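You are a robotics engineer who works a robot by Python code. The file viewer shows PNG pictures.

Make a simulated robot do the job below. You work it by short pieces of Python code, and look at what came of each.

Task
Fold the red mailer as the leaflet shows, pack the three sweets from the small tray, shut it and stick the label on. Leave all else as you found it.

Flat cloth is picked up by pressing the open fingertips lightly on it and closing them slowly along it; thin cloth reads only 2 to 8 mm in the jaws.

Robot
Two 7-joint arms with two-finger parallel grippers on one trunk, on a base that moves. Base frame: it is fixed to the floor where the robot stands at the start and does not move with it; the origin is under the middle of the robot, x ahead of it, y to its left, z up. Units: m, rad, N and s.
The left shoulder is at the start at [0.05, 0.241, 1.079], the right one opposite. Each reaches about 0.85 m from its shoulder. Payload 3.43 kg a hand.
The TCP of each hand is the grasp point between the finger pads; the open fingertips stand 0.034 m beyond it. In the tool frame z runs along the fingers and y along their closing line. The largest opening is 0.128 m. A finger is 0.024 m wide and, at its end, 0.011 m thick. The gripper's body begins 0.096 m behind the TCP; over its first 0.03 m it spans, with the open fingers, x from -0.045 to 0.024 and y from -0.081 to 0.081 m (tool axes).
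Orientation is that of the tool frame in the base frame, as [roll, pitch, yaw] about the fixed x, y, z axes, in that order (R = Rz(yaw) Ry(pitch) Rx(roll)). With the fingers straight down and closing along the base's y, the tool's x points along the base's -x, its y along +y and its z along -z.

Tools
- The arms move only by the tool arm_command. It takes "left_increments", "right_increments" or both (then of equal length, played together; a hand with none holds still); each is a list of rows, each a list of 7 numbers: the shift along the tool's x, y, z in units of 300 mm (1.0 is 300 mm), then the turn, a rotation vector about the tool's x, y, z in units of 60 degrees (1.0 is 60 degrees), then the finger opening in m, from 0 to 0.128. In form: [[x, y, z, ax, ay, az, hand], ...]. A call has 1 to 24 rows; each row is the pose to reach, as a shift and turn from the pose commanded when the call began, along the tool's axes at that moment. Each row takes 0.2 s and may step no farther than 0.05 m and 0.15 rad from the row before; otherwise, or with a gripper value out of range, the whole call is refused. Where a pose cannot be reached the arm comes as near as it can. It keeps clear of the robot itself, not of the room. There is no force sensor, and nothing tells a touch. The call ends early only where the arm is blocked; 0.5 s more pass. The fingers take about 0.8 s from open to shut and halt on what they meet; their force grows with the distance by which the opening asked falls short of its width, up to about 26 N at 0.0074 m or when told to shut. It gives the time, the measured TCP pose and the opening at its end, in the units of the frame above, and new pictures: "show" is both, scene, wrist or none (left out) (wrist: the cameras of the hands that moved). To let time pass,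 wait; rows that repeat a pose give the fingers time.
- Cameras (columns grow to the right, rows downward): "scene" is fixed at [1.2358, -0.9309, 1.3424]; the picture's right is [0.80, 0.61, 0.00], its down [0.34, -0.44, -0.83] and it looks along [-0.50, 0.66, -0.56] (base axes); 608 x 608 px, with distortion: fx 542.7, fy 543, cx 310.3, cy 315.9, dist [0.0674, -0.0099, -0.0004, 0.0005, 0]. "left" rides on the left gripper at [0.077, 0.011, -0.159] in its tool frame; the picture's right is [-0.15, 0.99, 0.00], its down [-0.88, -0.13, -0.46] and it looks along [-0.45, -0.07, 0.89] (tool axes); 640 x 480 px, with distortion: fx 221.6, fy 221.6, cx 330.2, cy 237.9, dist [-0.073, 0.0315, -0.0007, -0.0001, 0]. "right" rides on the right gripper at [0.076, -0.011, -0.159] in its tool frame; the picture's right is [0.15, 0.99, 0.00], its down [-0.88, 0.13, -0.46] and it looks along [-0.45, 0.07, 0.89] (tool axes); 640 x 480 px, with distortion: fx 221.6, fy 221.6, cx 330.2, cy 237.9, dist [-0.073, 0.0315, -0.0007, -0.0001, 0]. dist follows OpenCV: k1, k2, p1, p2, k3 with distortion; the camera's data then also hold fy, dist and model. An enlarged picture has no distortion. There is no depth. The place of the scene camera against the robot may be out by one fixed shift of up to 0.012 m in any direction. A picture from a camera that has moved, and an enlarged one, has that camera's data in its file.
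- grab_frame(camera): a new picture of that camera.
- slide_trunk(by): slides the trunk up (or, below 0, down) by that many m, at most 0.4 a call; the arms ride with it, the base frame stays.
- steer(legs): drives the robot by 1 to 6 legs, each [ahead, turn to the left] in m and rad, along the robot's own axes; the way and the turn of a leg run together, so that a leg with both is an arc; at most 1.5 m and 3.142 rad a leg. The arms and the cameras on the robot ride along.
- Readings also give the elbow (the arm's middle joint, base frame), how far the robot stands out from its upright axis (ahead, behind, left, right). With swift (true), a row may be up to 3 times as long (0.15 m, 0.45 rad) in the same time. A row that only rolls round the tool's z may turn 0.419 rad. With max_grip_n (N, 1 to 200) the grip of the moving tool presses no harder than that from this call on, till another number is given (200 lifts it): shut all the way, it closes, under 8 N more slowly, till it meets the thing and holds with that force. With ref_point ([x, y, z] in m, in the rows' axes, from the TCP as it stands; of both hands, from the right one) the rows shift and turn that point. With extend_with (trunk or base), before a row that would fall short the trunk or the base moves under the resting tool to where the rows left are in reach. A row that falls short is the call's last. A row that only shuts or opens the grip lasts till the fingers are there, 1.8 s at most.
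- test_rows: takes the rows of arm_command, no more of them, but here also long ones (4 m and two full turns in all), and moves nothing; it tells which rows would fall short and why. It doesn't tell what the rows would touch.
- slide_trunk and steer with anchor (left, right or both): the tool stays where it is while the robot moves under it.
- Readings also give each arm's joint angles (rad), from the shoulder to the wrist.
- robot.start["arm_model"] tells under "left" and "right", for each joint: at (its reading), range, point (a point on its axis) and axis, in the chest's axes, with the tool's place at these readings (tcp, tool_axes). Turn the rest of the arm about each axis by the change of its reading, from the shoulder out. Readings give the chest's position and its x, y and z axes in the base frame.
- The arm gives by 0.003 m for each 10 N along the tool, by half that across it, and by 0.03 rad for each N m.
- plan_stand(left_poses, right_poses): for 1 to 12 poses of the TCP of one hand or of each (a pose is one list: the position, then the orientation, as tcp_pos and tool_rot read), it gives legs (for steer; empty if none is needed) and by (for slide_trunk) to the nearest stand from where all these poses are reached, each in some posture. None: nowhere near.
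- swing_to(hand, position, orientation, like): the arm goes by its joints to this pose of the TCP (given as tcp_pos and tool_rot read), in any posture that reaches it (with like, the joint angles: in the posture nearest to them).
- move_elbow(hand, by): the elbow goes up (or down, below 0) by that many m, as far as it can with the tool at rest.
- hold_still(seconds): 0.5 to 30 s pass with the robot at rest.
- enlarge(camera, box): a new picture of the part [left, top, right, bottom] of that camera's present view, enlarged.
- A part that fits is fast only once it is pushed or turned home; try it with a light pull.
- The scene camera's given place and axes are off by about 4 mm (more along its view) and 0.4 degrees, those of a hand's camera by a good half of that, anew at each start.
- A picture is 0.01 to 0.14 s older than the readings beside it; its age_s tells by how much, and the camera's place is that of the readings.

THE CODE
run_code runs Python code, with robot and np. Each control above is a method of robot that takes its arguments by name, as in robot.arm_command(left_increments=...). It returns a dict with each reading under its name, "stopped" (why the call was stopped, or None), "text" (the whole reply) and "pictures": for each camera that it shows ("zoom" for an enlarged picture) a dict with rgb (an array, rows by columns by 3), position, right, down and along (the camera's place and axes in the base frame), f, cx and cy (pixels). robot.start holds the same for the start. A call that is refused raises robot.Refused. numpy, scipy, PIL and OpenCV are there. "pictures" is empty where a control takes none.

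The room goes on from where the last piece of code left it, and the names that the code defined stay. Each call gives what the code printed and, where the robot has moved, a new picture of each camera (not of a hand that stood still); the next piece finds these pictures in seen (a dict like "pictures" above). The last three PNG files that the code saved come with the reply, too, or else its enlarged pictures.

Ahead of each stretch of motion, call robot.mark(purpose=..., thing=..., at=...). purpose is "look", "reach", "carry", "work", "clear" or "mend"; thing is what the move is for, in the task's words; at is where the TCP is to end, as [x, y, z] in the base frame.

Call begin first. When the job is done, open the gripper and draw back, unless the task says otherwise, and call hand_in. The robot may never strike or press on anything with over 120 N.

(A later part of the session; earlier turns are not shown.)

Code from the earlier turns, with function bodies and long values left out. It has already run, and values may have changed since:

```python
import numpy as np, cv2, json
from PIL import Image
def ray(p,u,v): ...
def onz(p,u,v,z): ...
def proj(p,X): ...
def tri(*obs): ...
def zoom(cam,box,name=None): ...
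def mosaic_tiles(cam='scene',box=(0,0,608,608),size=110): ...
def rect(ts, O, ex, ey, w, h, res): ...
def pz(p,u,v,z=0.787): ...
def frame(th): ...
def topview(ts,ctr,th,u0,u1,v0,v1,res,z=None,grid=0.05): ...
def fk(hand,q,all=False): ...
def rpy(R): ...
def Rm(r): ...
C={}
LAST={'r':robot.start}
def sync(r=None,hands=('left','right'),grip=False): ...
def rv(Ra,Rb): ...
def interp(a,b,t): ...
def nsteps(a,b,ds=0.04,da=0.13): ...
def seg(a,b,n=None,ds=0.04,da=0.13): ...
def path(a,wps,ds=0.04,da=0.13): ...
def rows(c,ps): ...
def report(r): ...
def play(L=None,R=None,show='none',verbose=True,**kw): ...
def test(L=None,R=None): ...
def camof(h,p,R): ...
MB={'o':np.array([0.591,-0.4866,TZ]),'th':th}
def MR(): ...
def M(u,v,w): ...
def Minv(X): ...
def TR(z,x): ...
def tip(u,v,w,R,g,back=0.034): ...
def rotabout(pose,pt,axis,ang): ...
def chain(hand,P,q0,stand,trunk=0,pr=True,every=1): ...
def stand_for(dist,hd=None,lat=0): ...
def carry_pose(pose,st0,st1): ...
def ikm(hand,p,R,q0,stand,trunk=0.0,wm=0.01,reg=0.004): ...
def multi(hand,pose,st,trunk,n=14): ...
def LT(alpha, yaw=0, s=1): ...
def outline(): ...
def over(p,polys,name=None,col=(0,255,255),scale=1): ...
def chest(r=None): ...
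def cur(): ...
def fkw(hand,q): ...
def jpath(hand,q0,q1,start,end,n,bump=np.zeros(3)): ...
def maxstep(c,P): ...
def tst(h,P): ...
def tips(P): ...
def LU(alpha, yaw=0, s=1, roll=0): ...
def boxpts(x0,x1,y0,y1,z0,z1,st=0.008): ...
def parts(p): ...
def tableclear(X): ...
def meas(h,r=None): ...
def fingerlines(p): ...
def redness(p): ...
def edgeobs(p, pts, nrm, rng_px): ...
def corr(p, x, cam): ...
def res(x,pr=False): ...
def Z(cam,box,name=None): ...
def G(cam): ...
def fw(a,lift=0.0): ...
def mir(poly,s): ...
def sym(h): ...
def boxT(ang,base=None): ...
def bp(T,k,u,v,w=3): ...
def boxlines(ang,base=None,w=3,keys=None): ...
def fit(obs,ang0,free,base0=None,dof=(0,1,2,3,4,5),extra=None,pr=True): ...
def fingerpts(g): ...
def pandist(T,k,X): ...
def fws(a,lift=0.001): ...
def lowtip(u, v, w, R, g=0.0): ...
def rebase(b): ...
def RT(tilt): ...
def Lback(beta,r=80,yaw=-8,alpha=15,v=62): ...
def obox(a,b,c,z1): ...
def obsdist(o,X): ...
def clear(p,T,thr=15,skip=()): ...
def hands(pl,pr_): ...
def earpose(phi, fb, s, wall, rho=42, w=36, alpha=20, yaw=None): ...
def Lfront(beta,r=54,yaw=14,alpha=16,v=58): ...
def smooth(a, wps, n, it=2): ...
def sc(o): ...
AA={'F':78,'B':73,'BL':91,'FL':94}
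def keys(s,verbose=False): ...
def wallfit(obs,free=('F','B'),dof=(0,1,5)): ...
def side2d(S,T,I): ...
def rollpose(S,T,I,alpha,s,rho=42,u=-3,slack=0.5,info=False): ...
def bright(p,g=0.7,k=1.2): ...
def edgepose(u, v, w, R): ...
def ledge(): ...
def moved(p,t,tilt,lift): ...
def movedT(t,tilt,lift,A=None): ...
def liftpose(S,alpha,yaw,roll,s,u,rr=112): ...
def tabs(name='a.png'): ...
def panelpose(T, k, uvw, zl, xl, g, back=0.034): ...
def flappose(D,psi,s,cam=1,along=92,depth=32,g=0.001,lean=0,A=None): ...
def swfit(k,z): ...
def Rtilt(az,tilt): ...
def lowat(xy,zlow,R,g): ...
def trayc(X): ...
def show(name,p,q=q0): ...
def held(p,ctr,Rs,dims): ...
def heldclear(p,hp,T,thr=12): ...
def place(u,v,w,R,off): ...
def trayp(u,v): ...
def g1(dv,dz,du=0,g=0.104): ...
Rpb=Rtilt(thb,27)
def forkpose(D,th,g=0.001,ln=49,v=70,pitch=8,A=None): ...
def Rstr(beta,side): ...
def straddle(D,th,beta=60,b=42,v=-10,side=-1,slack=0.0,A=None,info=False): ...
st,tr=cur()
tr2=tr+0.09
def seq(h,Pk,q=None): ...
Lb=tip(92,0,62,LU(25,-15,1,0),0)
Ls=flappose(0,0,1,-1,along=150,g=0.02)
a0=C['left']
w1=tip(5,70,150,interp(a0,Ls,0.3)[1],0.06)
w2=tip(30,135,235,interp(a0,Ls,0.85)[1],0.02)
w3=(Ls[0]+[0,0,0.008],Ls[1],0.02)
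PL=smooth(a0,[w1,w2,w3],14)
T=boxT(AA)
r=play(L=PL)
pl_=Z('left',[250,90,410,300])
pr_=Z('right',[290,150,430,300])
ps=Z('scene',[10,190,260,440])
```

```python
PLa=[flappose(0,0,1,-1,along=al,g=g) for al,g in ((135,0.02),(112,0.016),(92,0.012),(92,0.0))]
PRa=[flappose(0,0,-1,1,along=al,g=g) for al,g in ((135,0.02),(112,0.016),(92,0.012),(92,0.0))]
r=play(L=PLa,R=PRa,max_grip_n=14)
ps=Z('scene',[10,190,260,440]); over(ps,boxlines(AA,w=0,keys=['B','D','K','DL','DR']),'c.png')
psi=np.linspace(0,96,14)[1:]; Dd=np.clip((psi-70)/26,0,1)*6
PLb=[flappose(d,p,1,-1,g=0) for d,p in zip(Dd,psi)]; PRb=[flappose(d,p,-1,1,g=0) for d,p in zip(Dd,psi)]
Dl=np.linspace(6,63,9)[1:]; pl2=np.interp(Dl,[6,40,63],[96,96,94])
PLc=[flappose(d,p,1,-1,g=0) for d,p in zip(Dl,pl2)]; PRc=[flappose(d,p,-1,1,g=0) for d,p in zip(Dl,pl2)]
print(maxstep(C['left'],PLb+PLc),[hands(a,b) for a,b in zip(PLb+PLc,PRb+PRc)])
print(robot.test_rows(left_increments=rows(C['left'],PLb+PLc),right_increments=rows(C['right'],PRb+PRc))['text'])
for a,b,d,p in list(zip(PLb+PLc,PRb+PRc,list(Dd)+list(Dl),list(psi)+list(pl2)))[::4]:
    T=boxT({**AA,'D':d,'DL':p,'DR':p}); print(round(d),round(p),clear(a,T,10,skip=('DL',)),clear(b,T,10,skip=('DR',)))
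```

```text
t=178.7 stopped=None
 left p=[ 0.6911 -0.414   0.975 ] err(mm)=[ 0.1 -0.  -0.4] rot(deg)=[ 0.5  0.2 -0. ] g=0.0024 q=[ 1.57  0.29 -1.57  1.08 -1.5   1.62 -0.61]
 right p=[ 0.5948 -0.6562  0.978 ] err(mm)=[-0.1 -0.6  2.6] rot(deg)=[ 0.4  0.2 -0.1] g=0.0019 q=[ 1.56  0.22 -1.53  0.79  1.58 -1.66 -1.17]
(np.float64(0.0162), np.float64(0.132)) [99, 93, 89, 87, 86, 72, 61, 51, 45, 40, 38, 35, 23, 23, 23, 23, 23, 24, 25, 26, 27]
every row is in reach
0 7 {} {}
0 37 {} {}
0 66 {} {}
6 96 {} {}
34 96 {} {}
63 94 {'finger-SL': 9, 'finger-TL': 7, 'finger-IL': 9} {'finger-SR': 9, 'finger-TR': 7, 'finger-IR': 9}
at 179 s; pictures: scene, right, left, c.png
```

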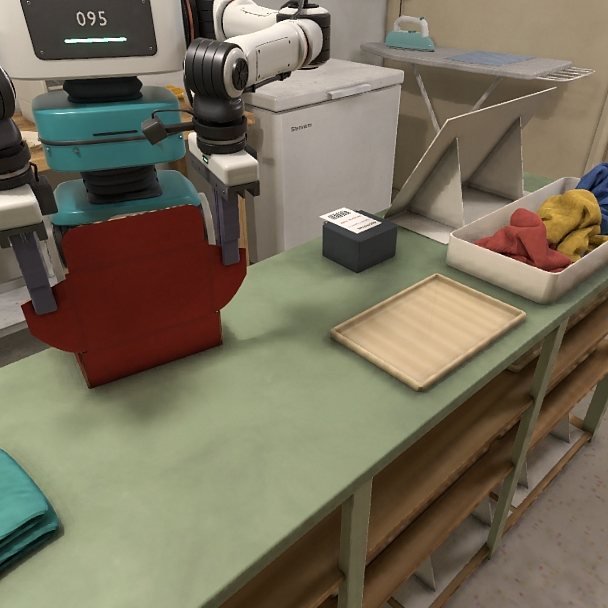

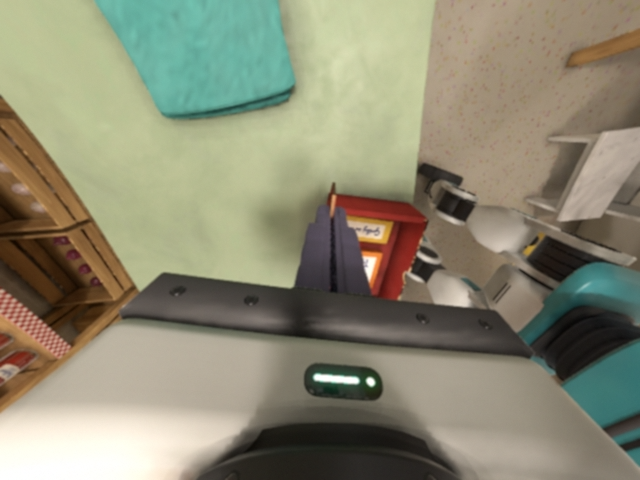

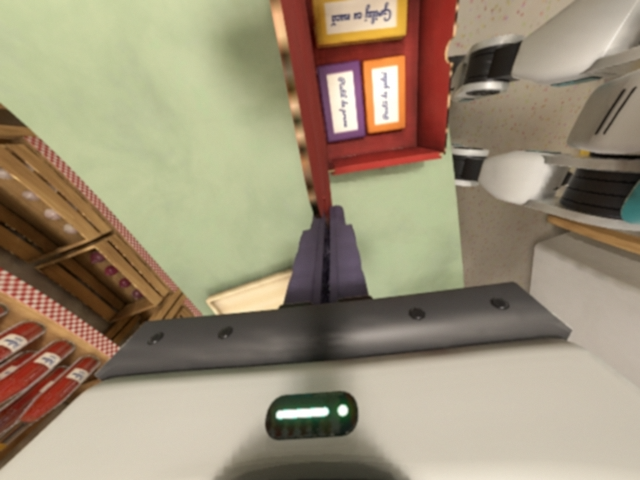

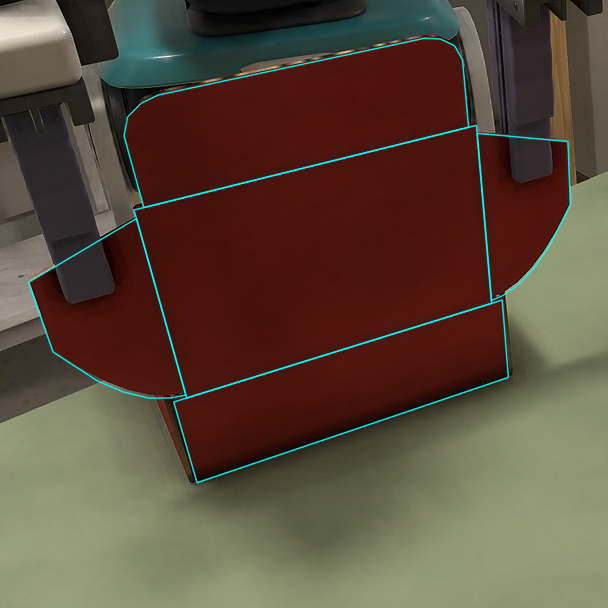

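```python
robot.mark(purpose='work',thing='dust flaps of the mailer lid',at=[float(x) for x in PLb[-1][0]])
r=play(L=PLb,R=PRb)
A={**AA,'D':6,'DL':96,'DR':96}
ps=Z('scene',[10,170,260,420]); over(ps,boxlines(A,w=0,keys=['B','D','K']),'c.png')
pr_=Z('right',[260,90,600,345]); over(pr_,boxlines(A,w=1.5,keys=['F','TR','TL','DL','DR']),'b.png')
pl_=Z('left',[100,70,420,310]); over(pl_,boxlines(A,w=1.5,keys=['K','TL','DL','D']),'a.png')
```

```text
t=182.0 stopped=None
 left p=[ 0.6363 -0.4305  0.9747] err(mm)=[ 0.2 -0.3 -0.3] rot(deg)=[-0.   0.1  0. ] g=0.0023 q=[ 1.56  0.31 -1.59  1.38 -1.6   1.54  1.33]
 right p=[ 0.5665 -0.6049  0.9768] err(mm)=[0.4 1.2 1.8] rot(deg)=[ 0.3 -0.3 -0.1] g=0.0022 q=[ 1.53  0.4  -1.54  1.3   1.52 -1.55  0.84]
at 182 s; pictures: scene, right, left, c.png, b.png, a.png
```

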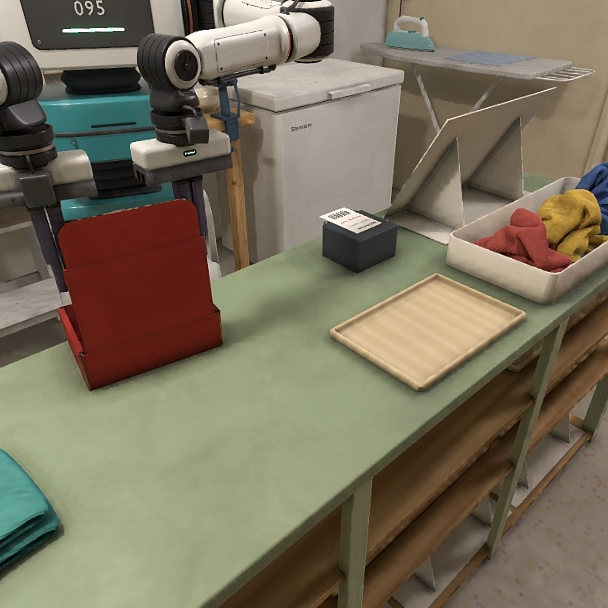

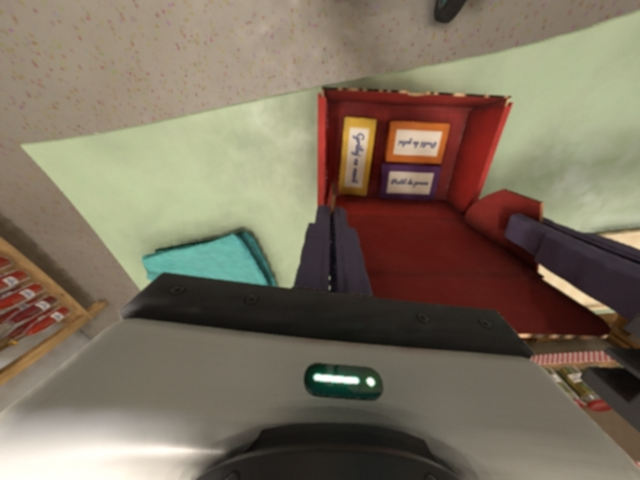

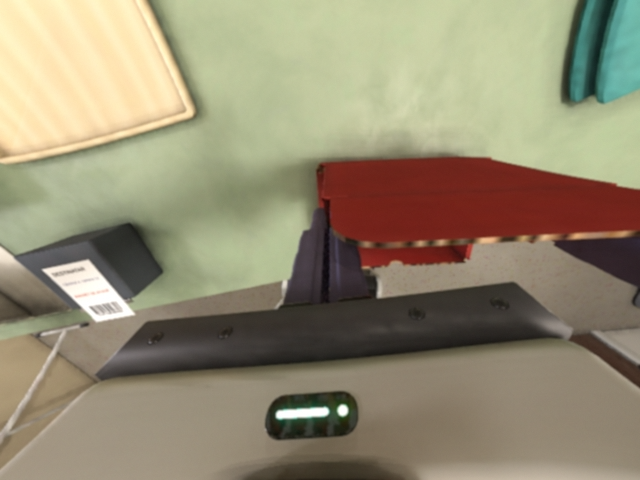

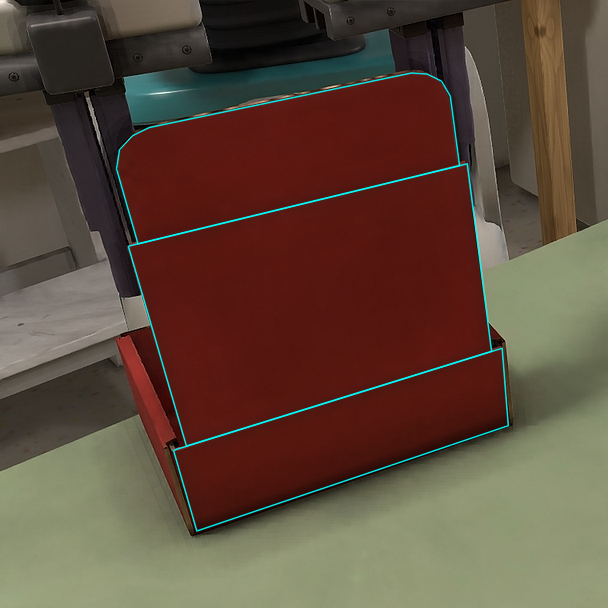

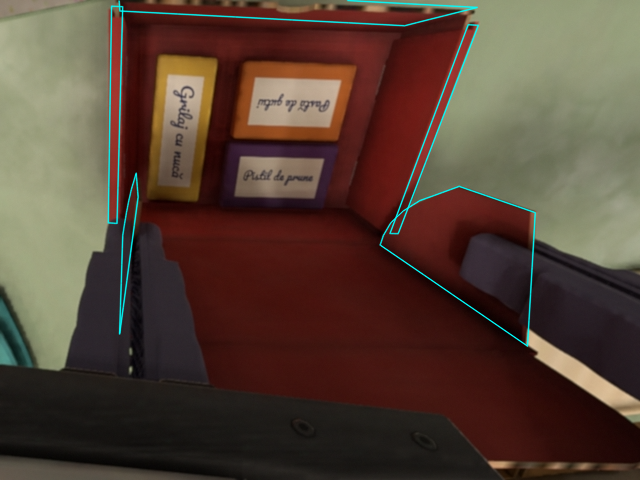

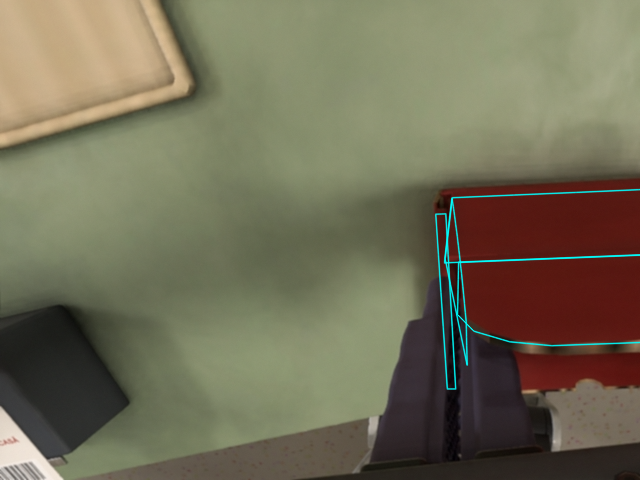

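```python
labL1=Z('left',[10,215,170,335],'a.png')
robot.mark(purpose='work',thing='lid of the red mailer',at=[float(x) for x in PLc[-1][0]])
r=play(L=PLc,R=PRc)
A={**AA,'D':63,'DL':94,'DR':94}
ps=Z('scene',[10,190,260,440]); over(ps,boxlines(A,w=0,keys=['B','D','K','DR']),'c.png')
Image.fromarray(bright(Z('right',[260,90,600,345]))).save('b.png')
```

```text
t=184.1 stopped=None
 left p=[ 0.5534 -0.3977  0.8902] err(mm)=[-0.2 -1.5  1.5] rot(deg)=[ 0.2  0.  -0.1] g=0.0023 q=[ 1.41  0.08 -2.22  2.02 -2.78  1.81  2.46]
 right p=[ 0.4838 -0.5725  0.889 ] err(mm)=[0.9 1.7 0.3] rot(deg)=[ 0.2 -0.   0.2] g=0.0025 q=[ 1.06  0.81 -1.88  2.2  -0.21 -1.26  1.8 ]
at 184 s; pictures: scene, right, left, a.png, c.png, b.png
```

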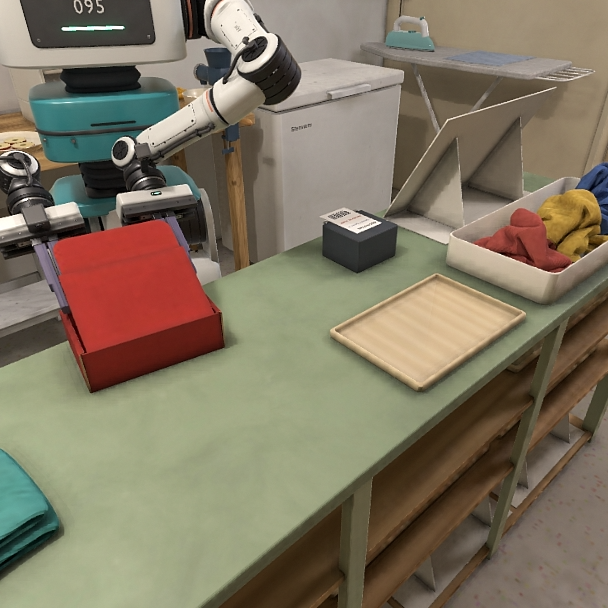

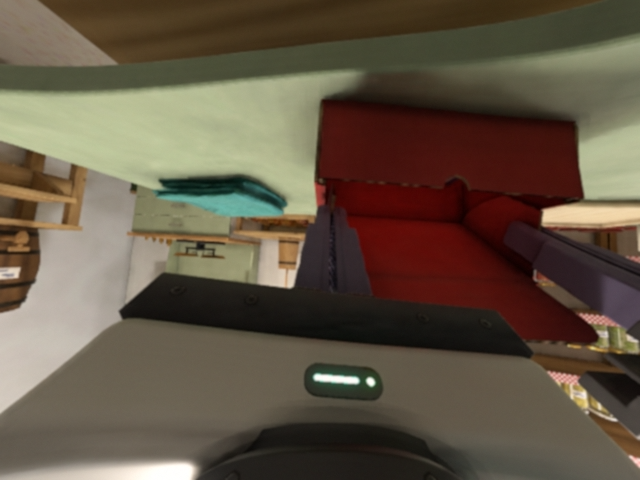

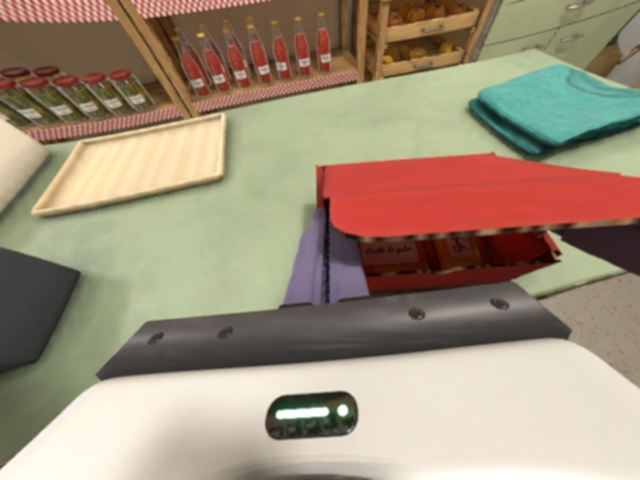

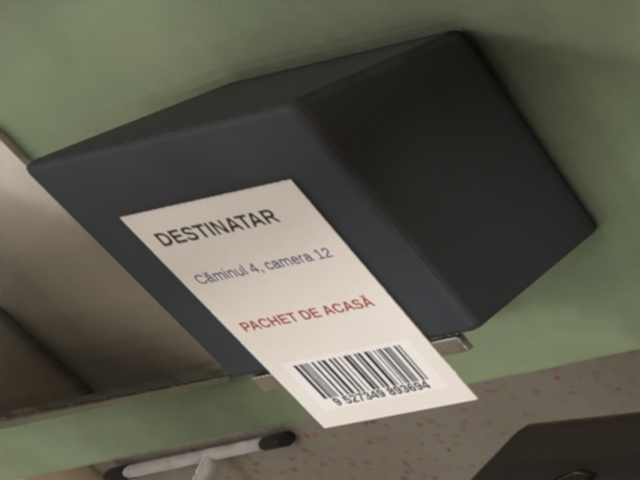

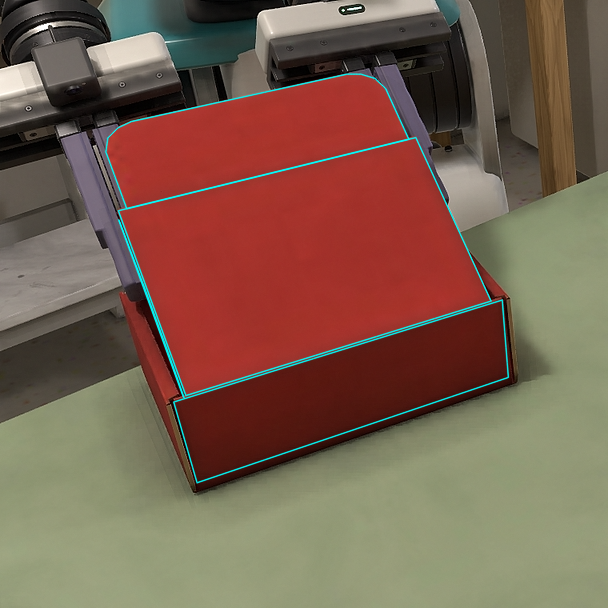

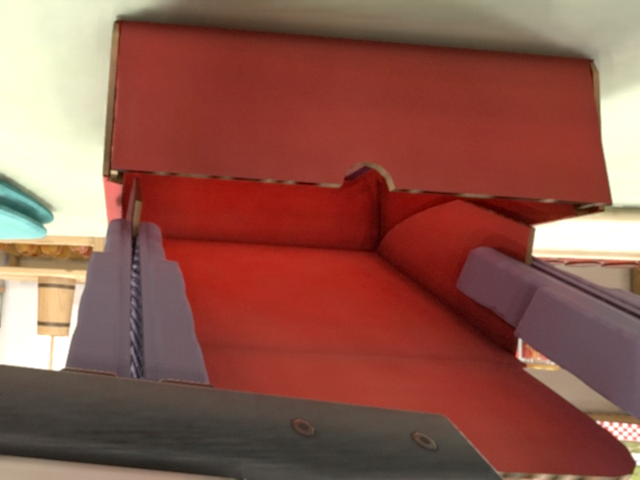

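```python
PLd=[flappose(63,94,1,-1,g=0.013)]; PRd=[flappose(63,94,-1,1,g=0.013)]
def outw(p,s,d,dz=0): return (p[0]+MR()@np.array([0,s*d,dz])/1000,p[1],p[2])
for al,d in ((112,1.5),(132,3),(140,22)):
    PLd.append(outw(flappose(63,94,1,-1,along=al,g=0.013),1,d)); PRd.append(outw(flappose(63,94,-1,1,along=al,g=0.013),-1,d))
tx=robot.test_rows(left_increments=rows(C['left'],PLd),right_increments=rows(C['right'],PRd))['text']; print(tx)
if 'every row' in tx:
    robot.mark(purpose='clear',thing='dust flaps of the mailer lid',at=[float(x) for x in PLd[-1][0]])
    r=play(L=PLd,R=PRd)
    ps=Z('scene',[10,170,260,420],'c.png'); pr_=Z('right',[300,70,640,325]); Image.fromarray(bright(pr_)).save('b.png')
    pl_=Z('left',[300,60,640,315]); Image.fromarray(bright(pl_)).save('a.png')
```

```text
every row is in reach
t=186.4 stopped=None
 left p=[ 0.5238 -0.3598  0.9136] err(mm)=[ 0.   0.9 -0.2] rot(deg)=[ 0.2  0.  -0.1] g=0.0134 q=[ 1.5   0.02 -2.27  2.21 -2.66  1.93  2.63]
 right p=[ 0.4371 -0.5794  0.9151] err(mm)=[0.4 0.1 1.3] rot(deg)=[ 0.2 -0.   0.1] g=0.0134 q=[ 1.07  0.97 -1.9   2.39 -0.25 -1.3   1.78]
at 186 s; pictures: scene, right, left, c.png, b.png, a.png
```

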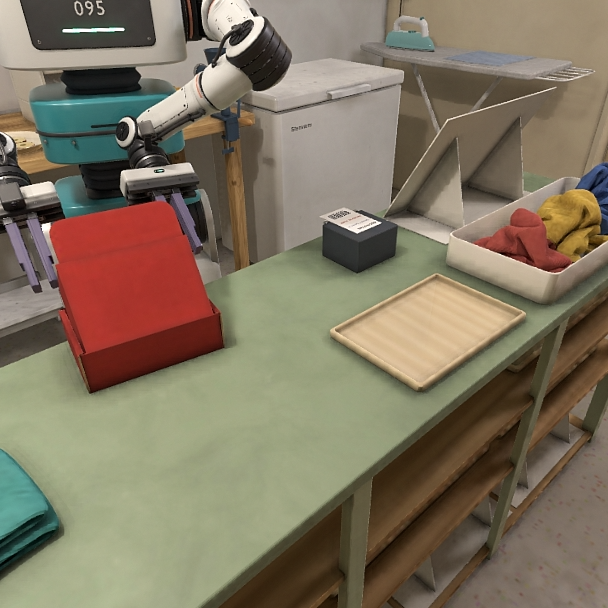

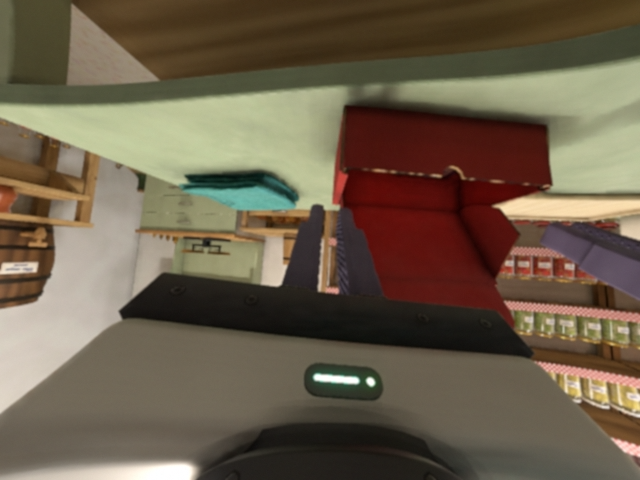

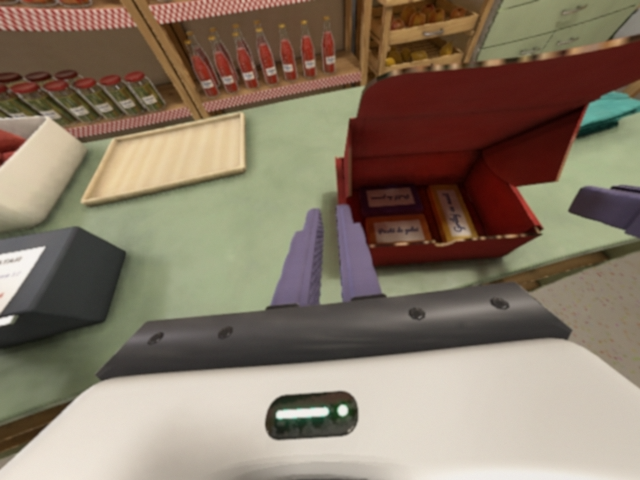

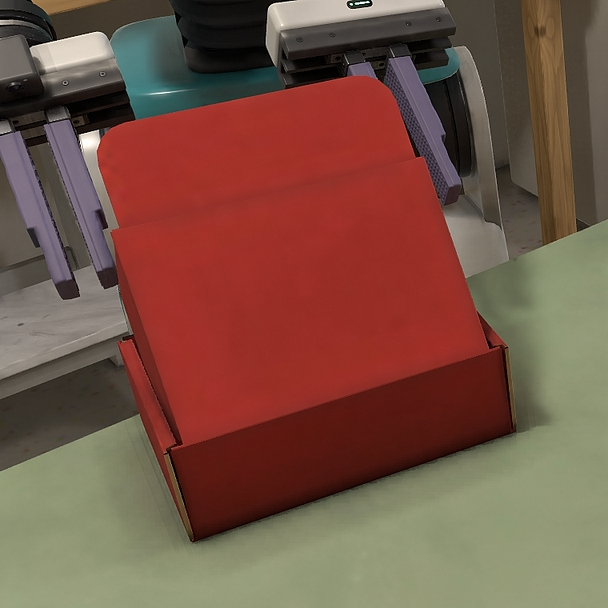

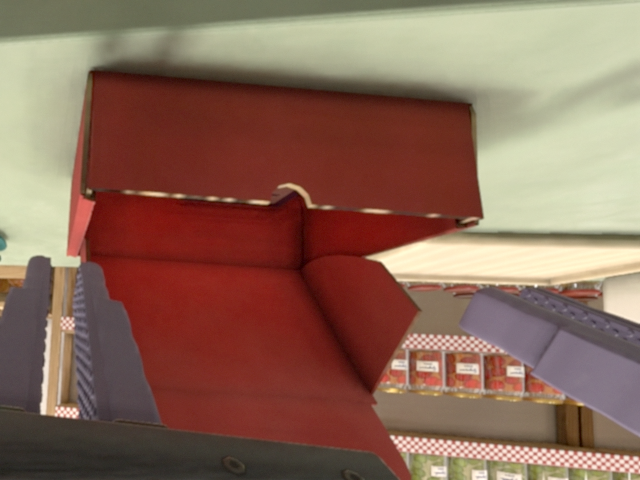

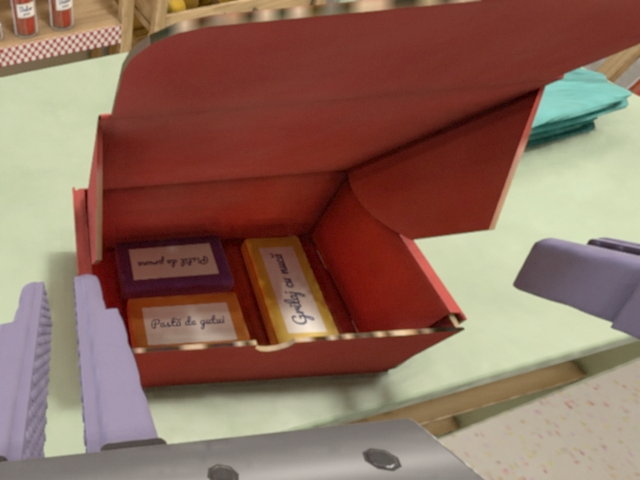

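```python
obs=[(ps,'SR',(70.5,-109,0),(190,541)),(ps,'SL',(70.5,109,0),(516,431)),(ps,'D',(273.5,98,0),(424,157)),(ps,'D',(273.5,-98,0),(111,230)),(ps,'B',(138.5,105.5,0),(502,346)),(ps,'B',(138.5,-105.5,0),(170,449)),(ps,'SR',(-70.5,-178.5,0),(119,341)),
(pr_,'F',(-70.5,-105.5,0),(92,71)),(pr_,'F',(-70.5,105.5,0),(470,103)),(pr_,'F',(-138.5,105.5,0),(482,217)),(pr_,'F',(-138.5,-105.5,0),(86,189)),(pr_,'DL',(246,157.5,3),(418,311)),(pr_,'DL',(198,157.5,3),(381,263)),(pr_,'D',(273.5,98,3),(376,402)),
(pl_,'F',(-138.5,-105.5,0),(463,330)),(pl_,'DR',(246,-157.5,3),(490,229)),(pl_,'DR',(198,-157.5,3),(415,238)),(pl_,'D',(273.5,-98,1.5),(545,88)),(pl_,'D',(273.5,98,1.5),(100,114)),(pl_,'DL',(246,157.5,1.5),(96,262))]
A3,b3=fit(obs,{**AA,'D':45,'DL':88,'DR':88,'K':0},['F','B','D','DL','DR'],dof=(0,1,2,5))
over(ps,boxlines(A3,b3,w=0,keys=['B','D','K','DR']),'c.png'); over(pl_,boxlines(A3,b3,w=3,keys=['F','D','K','DR','DL','TR']),'a.png')
```

```text
res B (138.5, -105.5, 0) [0.8 2. ]
  res SR (-70.5, -178.5, 0) [-3.1  0.3]
  res DL (198, 157.5, 3) [-3.3 -1.9]
  res D (273.5, -98, 1.5) [ 9.5 -7.4]
  res D (273.5, 98, 1.5) [-1.6  2.9]
{'F': 85.6, 'B': 91.7, 'D': 37.1, 'DL': 86.6, 'DR': 84.8} base at [10.6 -2.   1. ] rot [0.  0.  0.4] rms 2.30
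at 186 s; pictures: c.png, a.png
```

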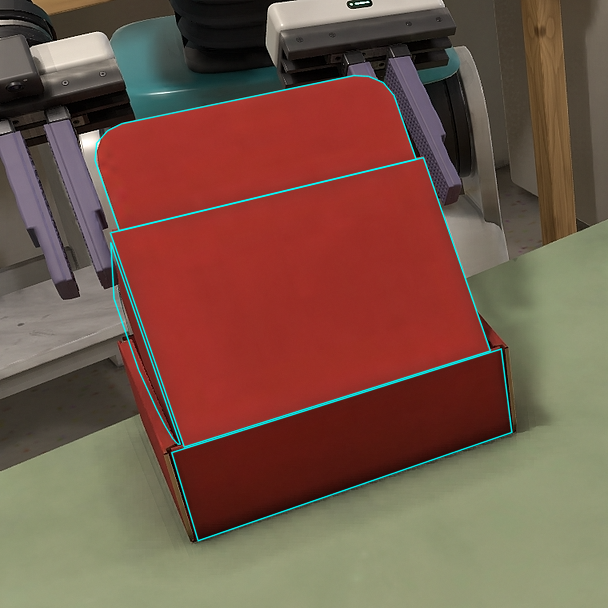

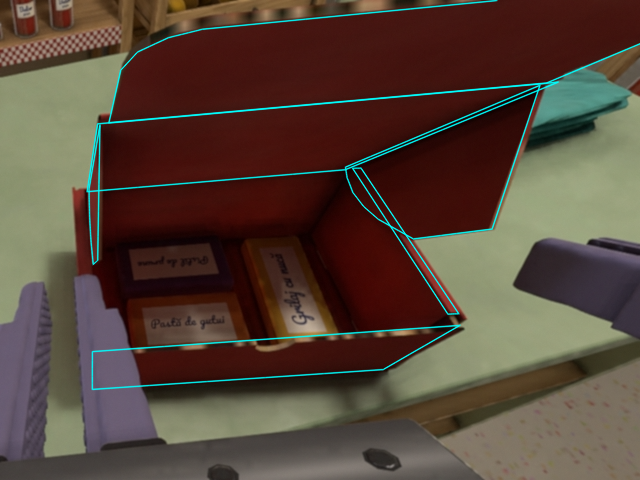

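```python
rebase(b3); thb=np.degrees(MB['th']); AA.update({k:float(A3[k]) for k in('F','B','D','DL','DR')}); AA['K']=0
T=boxT(AA); D0=AA['D']
Fpre=forkpose(D0,0,g=0.022,v=112)
st,tr=cur(); q0=np.array(LAST['r']['left_joint angles']); q1,e=ikm('left',Fpre[0],Fpre[1],[0.61,0.86,-1.07,1.63,-0.25,0.88,0.44],st,tr); print(np.round(q1,2),e)
def tipint(a,b,t,bump=np.zeros(3)):
    R=interp(a,b,t)[1]; ta=a[0]+a[1][:,2]*0.034; tb=b[0]+b[1][:,2]*0.034
    return (ta+(tb-ta)*t+bump*np.sin(np.pi*t)-R[:,2]*0.034,R,a[2]+(b[2]-a[2])*t)
print(np.degrees(np.linalg.norm(rv(C['left'][1],Fpre[1]))))
n=20
PL=[tipint(C['left'],Fpre,(i+1)/n,MR()@np.array([-0.005,0.035,0.02])) for i in range(n)]
Sw=straddle(D0,63,70,info=True); Sw=(Sw[0]-Sw[1][:,2]*0.105,Sw[1],Sw[2]+0.006)
a0=C['right']; w1=tipint(a0,Sw,0.5); w1=(M(-85,-150,250)-w1[1][:,2]*0.034,w1[1],w1[2])
PR=smooth(a0,[w1,Sw],15)
print(maxstep(C['left'],PL),maxstep(a0,PR))
for i,a in enumerate(PL):
    b=PR[min(i,len(PR)-1)]; print(np.round(Minv(a[0]+a[1][:,2]*0.034)),clear(a,T,20),'|',np.round(Minv(b[0]+b[1][:,2]*0.034)),clear(b,T,20),hands(a,b))
print(robot.test_rows(left_increments=rows(C['left'],PL),right_increments=rows(C['right'],PR+[PR[-1]]*(n-len(PR))))['text'])
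ths=np.linspace(0,95,13)[1:]; Ds=D0+(57-D0)*ths/95
PF=[forkpose(d,t,g=0) for d,t in zip(Ds,ths)]
print(maxstep(forkpose(D0,0),PF))
for p,d,t in list(zip(PF,Ds,ths))[2::3]: print(clear(p,boxT({**AA,'D':d,'K':t}),25,skip=('K',)),clear(Sw,boxT({**AA,'D':d,'K':t}),25))
print(tst('left',PL[2::3]+[Fpre,forkpose(D0,0)]+PF))
```

```text
[ 0.59  0.92 -1.05  1.57 -0.21  0.98  0.44] 1.688889592338842e-05
134.64831569956058
37.105241014021864 63 gap 39.0 tuck contact [-57. -10. 168.] lid contact [-20. -10. 180.] tip [-78.    0.  163.3]
(np.float64(0.0124), np.float64(0.118)) (np.float64(0.0199), np.float64(0.116))
[-69. 125. 123.] {} | [ -73. -119.  134.] {} 92
[-69. 130. 131.] {} | [ -74. -124.  151.] {} 114
[-69. 135. 139.] {} | [ -76. -128.  169.] {} 134
[-68. 139. 147.] {} | [ -78. -133.  187.] {} 150
[-68. 143. 154.] {} | [ -79. -134.  203.] {} 165
[-67. 146. 161.] {} | [ -81. -134.  218.] {} 181
[-66. 148. 167.] {} | [ -81. -130.  231.] {} 195
[-65. 150. 173.] {} | [ -82. -123.  241.] {} 207
[-64. 151. 179.] {} | [ -82. -112.  249.] {} 216
[-63. 151. 184.] {} | [-81. -98. 254.] {} 217
[-62. 150. 189.] {} | [-80. -83. 260.] {} 204
[-61. 149. 193.] {} | [-79. -65. 263.] {} 188
[-59. 146. 197.] {} | [-77. -46. 266.] {} 173
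[-58. 143. 200.] {} | [-76. -28. 269.] {} 157
[-56. 139. 203.] {} | [-74. -10. 272.] {} 141
[-54. 134. 205.] {} | [-74. -10. 272.] {} 137
[-52. 129. 207.] {} | [-74. -10. 272.] {} 133
[-51. 124. 209.] {} | [-74. -10. 272.] {} 130
[-49. 118. 211.] {} | [-74. -10. 272.] {} 126
[-47. 112. 213.] {} | [-74. -10. 272.] {} 122
right hand would fall short: row 4, 5, 6 (row 4: joint 4 at its end (1 is at the shoulder); short by 0.018 m and 0.105 rad; another posture of the arm reaches the last pose; with extend_with the robot looks for a place from which the rows are in reach)
(np.float64(0.0113), np.float64(0.167))
{} {}
{} {}
{'finger-DL': 17} {}
{'finger-F': 14, 'finger-FL': 17, 'finger-SL': 14, 'finger-TL': 11, 'finger-IL': 12, 'finger-DL': 3} {}
every row is in reach
at 186 s; pictures: scene
```

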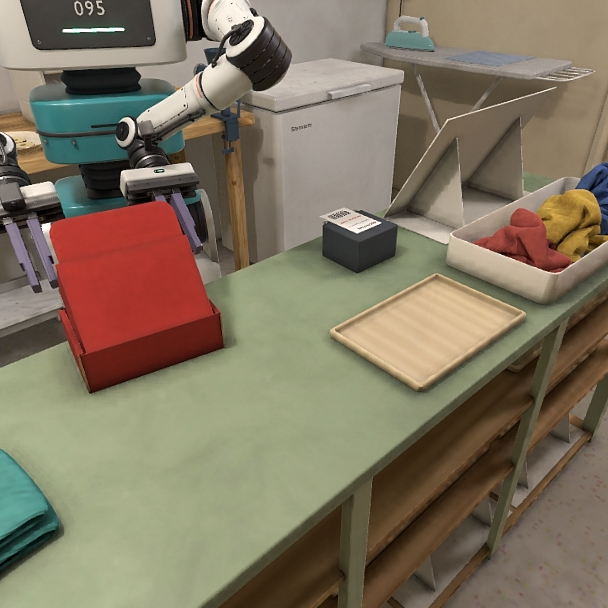

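```python
ok=None
for wp,f in (((-45,-175,235),0.6),((-30,-190,240),0.65),((-20,-200,250),0.7)):
    w1=tipint(a0,Sw,f); w1=(M(*wp)-w1[1][:,2]*0.034,w1[1],w1[2])
    PR=smooth(a0,[w1,Sw],17)
    tx=robot.test_rows(left_increments=rows(C['left'],PL),right_increments=rows(C['right'],PR+[PR[-1]]*(n-len(PR))))['text']
    cl=[clear(b,T,20) for b in PR]; print(wp,maxstep(a0,PR),tx,[c for c in cl if c])
    if 'every row' in tx and not any(cl): ok=True; break
if ok:
    robot.mark(purpose='reach',thing='tuck flap of the mailer lid',at=[float(x) for x in forkpose(D0,0)[0]])
    r=play(L=PL,R=PR)
    pl_=Z('left',[220,90,440,300]); over(pl_,boxlines(AA,w=1.5,keys=['D','K','DL']),'a.png')
    pr_=Z('right',[200,60,500,300]); over(pr_,boxlines(AA,w=0,keys=['D','K','F']),'b.png')
```

```text
(-45, -175, 235) (np.float64(0.0259), np.float64(0.103)) every row is in reach []
t=191.0 stopped=None
 left p=[ 0.5842 -0.356   0.9905] err(mm)=[-0.1  1.1  0.8] rot(deg)=[ 0.1 -0.1 -0.2] g=0.0224 q=[ 0.92  0.97 -1.52  1.56  0.13  0.98  0.2 ]
 right p=[ 0.4886 -0.4878  1.0862] err(mm)=[-0.1 -0.9  1.7] rot(deg)=[-0.1 -0.1 -0.1] g=0.0454 q=[ 2.08  0.48 -1.82  2.06  1.61 -1.29 -0.17]
at 191 s; pictures: scene, right, left, a.png, b.png
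```

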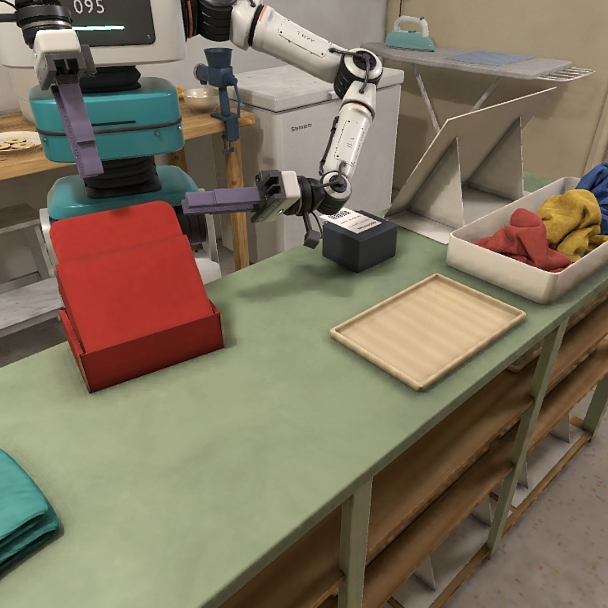

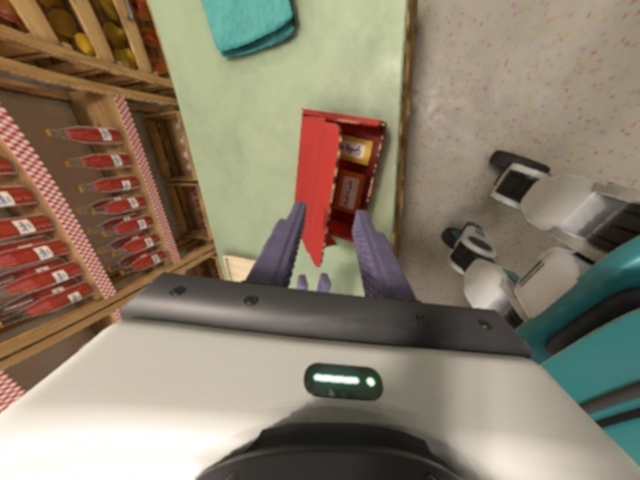

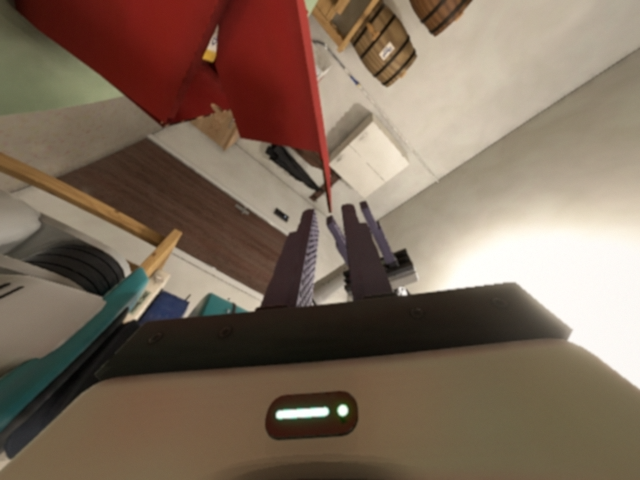

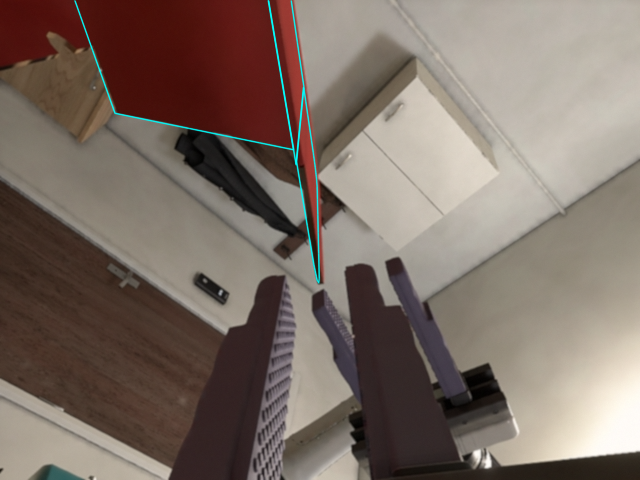

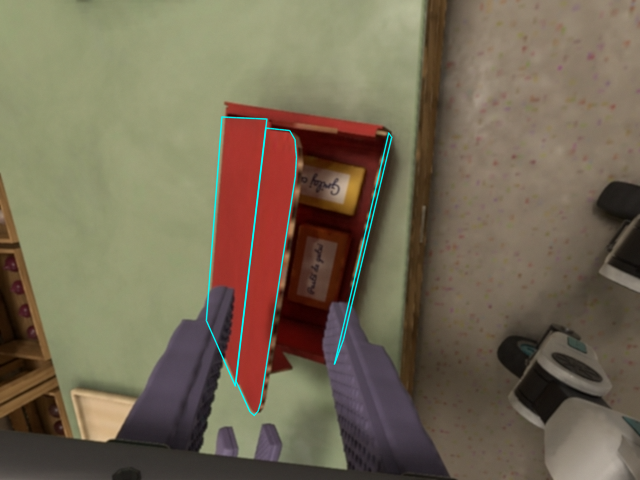

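```python
ths=np.linspace(0,95,15)[1:]; Ds=D0+(56-D0)*ths/95
PF=[forkpose(d,t,g=0) for d,t in zip(Ds,ths)]
P=[forkpose(D0,0,g=0.018,v=90),forkpose(D0,0,g=0.012,v=70),forkpose(D0,0,g=0.0)]
r=play(L=P,max_grip_n=14)
robot.mark(purpose='work',thing='tuck flap of the mailer lid',at=[float(x) for x in PF[-1][0]])
r=play(L=PF)
A={**AA,'D':56,'K':95}
pl_=Z('left',[180,60,480,300]); over(pl_,boxlines(A,w=1.5,keys=['D','K','DL','F']),'a.png')
pr_=Z('right',[260,80,440,280]); over(pr_,boxlines(A,w=0,keys=['D','K','F']),'b.png')
ps=Z('scene',[10,190,260,440]); over(ps,boxlines(A,w=0,keys=['B','D','K','DR']),'c.png')
```

```text
t=192.3 stopped=None
 left p=[ 0.569  -0.3957  0.9899] err(mm)=[0.  0.5 0.2] rot(deg)=[ 0.1 -0.  -0.6] g=0.0022 q=[ 0.92  0.88 -1.51  1.56  0.12  0.89  0.2 ]
 right p=[ 0.4887 -0.488   1.0862] err(mm)=[ 0.  -1.1  1.7] rot(deg)=[-0.1 -0.1 -0.1] g=0.0454 q=[ 2.08  0.48 -1.82  2.06  1.61 -1.29 -0.17]
t=195.9 stopped=None
 left p=[ 0.5477 -0.3876  0.8826] err(mm)=[-0.7  0.6 -0.3] rot(deg)=[ 0.1  0.4 -0.3] g=0.0022 q=[ 0.56  0.81 -1.17  1.51 -0.42  0.79 -1.52]
 right p=[ 0.4887 -0.4881  1.0862] err(mm)=[ 0.  -1.2  1.7] rot(deg)=[-0.1 -0.1 -0.1] g=0.0454 q=[ 2.08  0.48 -1.82  2.06  1.61 -1.29 -0.17]
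at 196 s; pictures: scene, left, a.png, b.png, c.png
```

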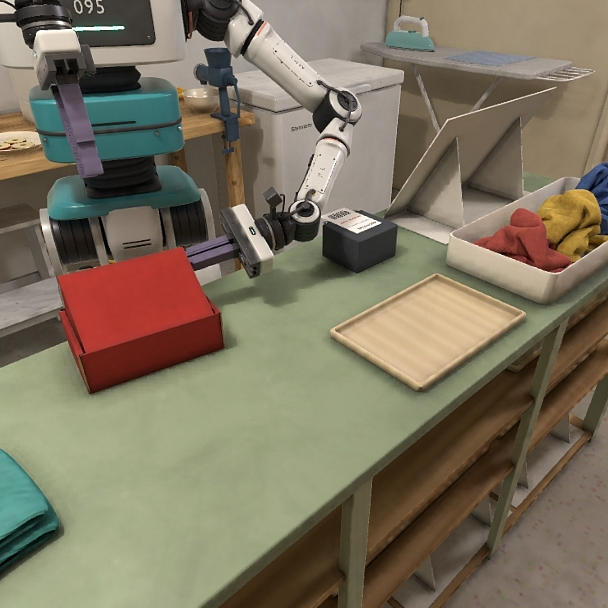

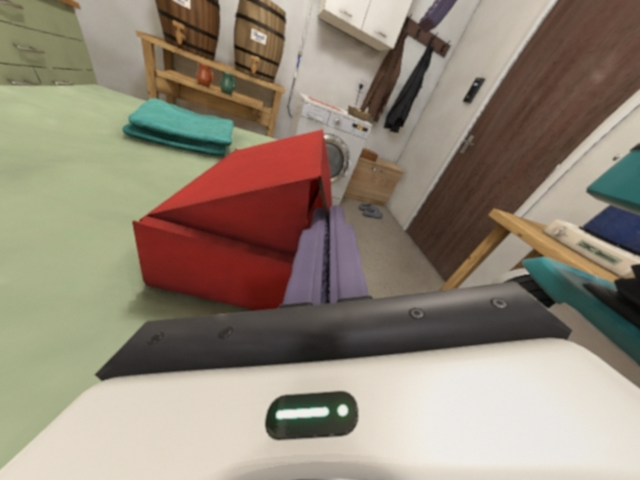

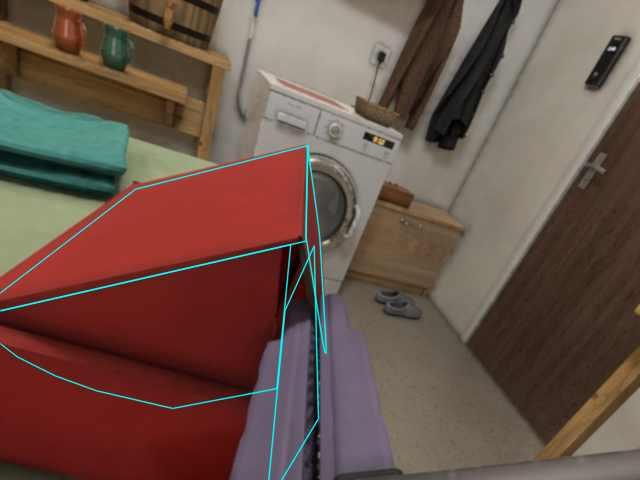

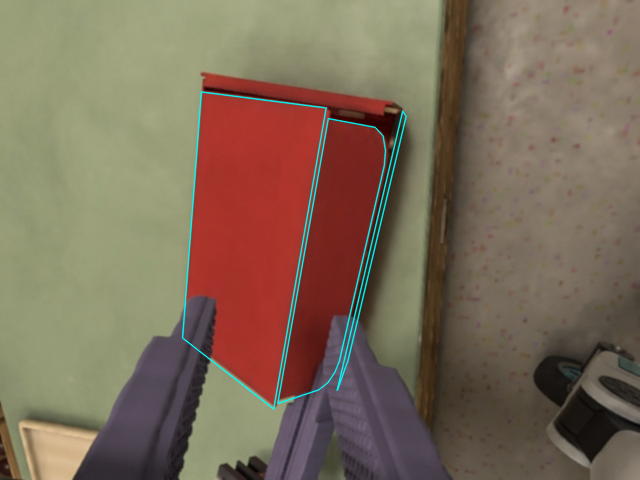

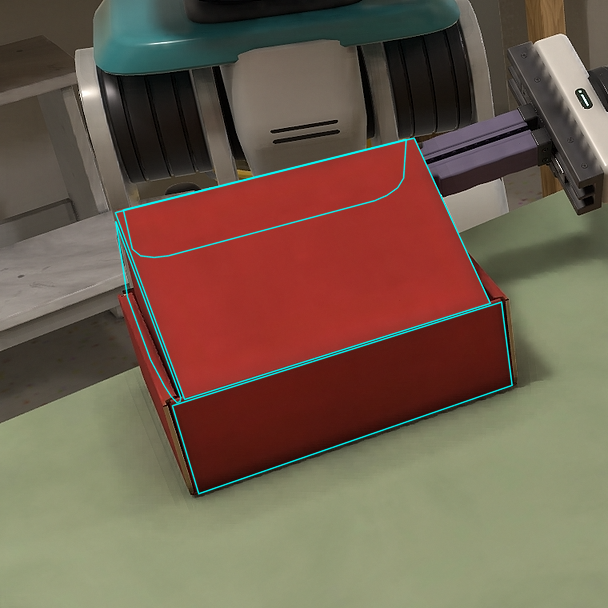

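```python
S0=straddle(56,95,73,b=38,v=-5,info=True); g0=S0[2]
straddle(56,102,73,b=38,v=-5,info=True)
T=boxT({**AA,'D':56,'K':95})
pre=(S0[0]-S0[1][:,2]*0.04,S0[1],g0+0.006)
P=smooth(C['right'],[pre,(S0[0]-S0[1][:,2]*0.008,S0[1],g0+0.006)],5)+[(S0[0],S0[1],g0+0.006),(S0[0],S0[1],g0-0.004)]
print(g0,maxstep(C['right'],P),[clear(p,T,10) for p in P],hands(C['left'],P[-1]))
tx=tst('right',P); print(tx)
if 'every row' in tx:
    robot.mark(purpose='reach',thing='front edge of the mailer lid',at=[float(x) for x in S0[0]])
    r=play(R=P,max_grip_n=26)
    pl_=Z('left',[250,100,410,260]); over(pl_,boxlines(A,w=0,keys=['D','K']),'a.png')
    pr_=Z('right',[250,120,430,280]); Image.fromarray(bright(pr_)).save('b.png')
```

```text
56 95 gap 50.7 tuck contact [-64.  -5. 109.] lid contact [-15.  -5. 122.] tip [-75.8  -0.   86.4]
56 102 gap 50.0 tuck contact [-60.  -5. 107.] lid contact [-11.  -5. 120.] tip [-68.8  -0.   83.1]
0.05065508792400701 (np.float64(0.0306), np.float64(0.013)) [{}, {}, {}, {}, {'finger-D': 7, 'finger-K': 7}, {'finger-D': 2, 'finger-K': 2}, {'finger-D': -1, 'finger-K': -1}] 62
every row is in reach
t=198.2 stopped=None
 left p=[ 0.5487 -0.3866  0.8822] err(mm)=[ 0.3  1.6 -0.7] rot(deg)=[ 0.2  0.3 -0. ] g=0.0022 q=[ 0.56  0.81 -1.17  1.5  -0.42  0.79 -1.53]
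 right p=[ 0.5253 -0.4935  0.9317] err(mm)=[0.8 2.  3.6] rot(deg)=[ 0.1 -0.2 -0.2] g=0.0479 q=[ 1.76  0.35 -2.02  1.88  1.31 -1.09 -0.12]
at 198 s; pictures: scene, right, a.png, b.png
```

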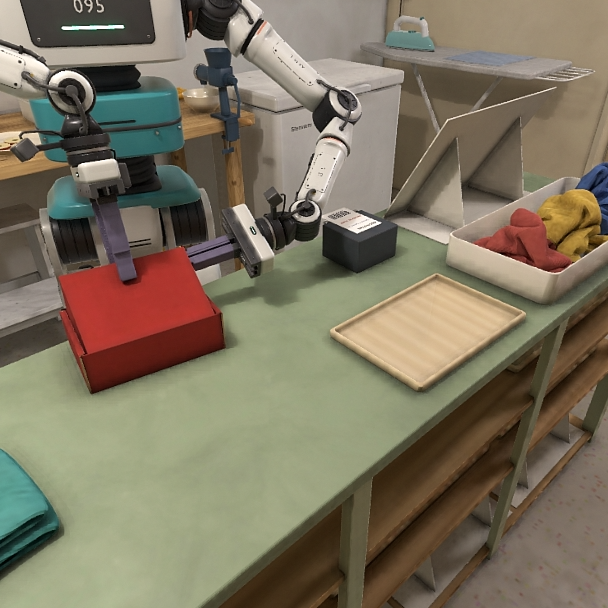

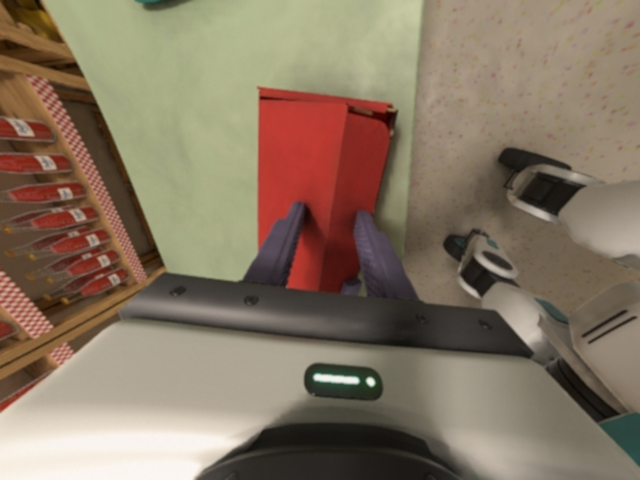

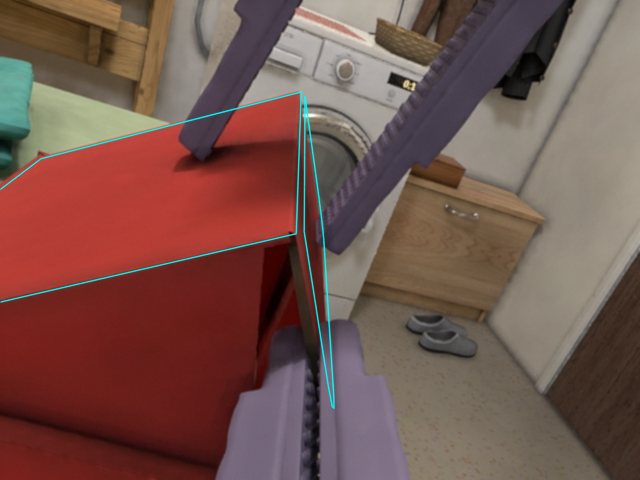

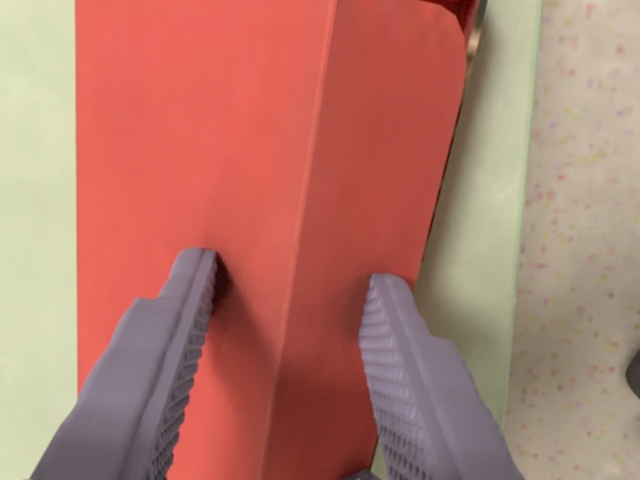

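```python
a0=C['left']; Tk=boxT(A)['K'][0]; outn=-Tk[:,2]
P=[(a0[0]+outn*0.001,a0[1],0.0075)]+[(a0[0]+outn*0.0015-a0[1][:,2]*d,a0[1],0.0075) for d in (0.02,0.05)]
robot.mark(purpose='clear',thing='tuck flap of the mailer lid',at=[float(x) for x in P[-1][0]])
r=play(L=P)
pl_=Z('left',[200,80,400,260]); Image.fromarray(bright(pl_)).save('a.png')
pr_=Z('right',[240,70,420,230]); Image.fromarray(bright(pr_)).save('b.png')
ps=Z('scene',[40,220,240,420],'c.png')
```

```text
t=200.3 stopped=None
 left p=[ 0.5678 -0.3432  0.8911] err(mm)=[-0.3 -0.5  1.4] rot(deg)=[ 0.5 -0.1  0.1] g=0.0086 q=[ 0.53  0.92 -1.12  1.52 -0.4   0.88 -1.54]
 right p=[ 0.5253 -0.493   0.9313] err(mm)=[0.8 2.5 3.2] rot(deg)=[ 0.2 -0.2 -0.1] g=0.0474 q=[ 1.76  0.35 -2.02  1.88  1.31 -1.09 -0.12]
at 200 s; pictures: scene, left, a.png, b.png, c.png
```

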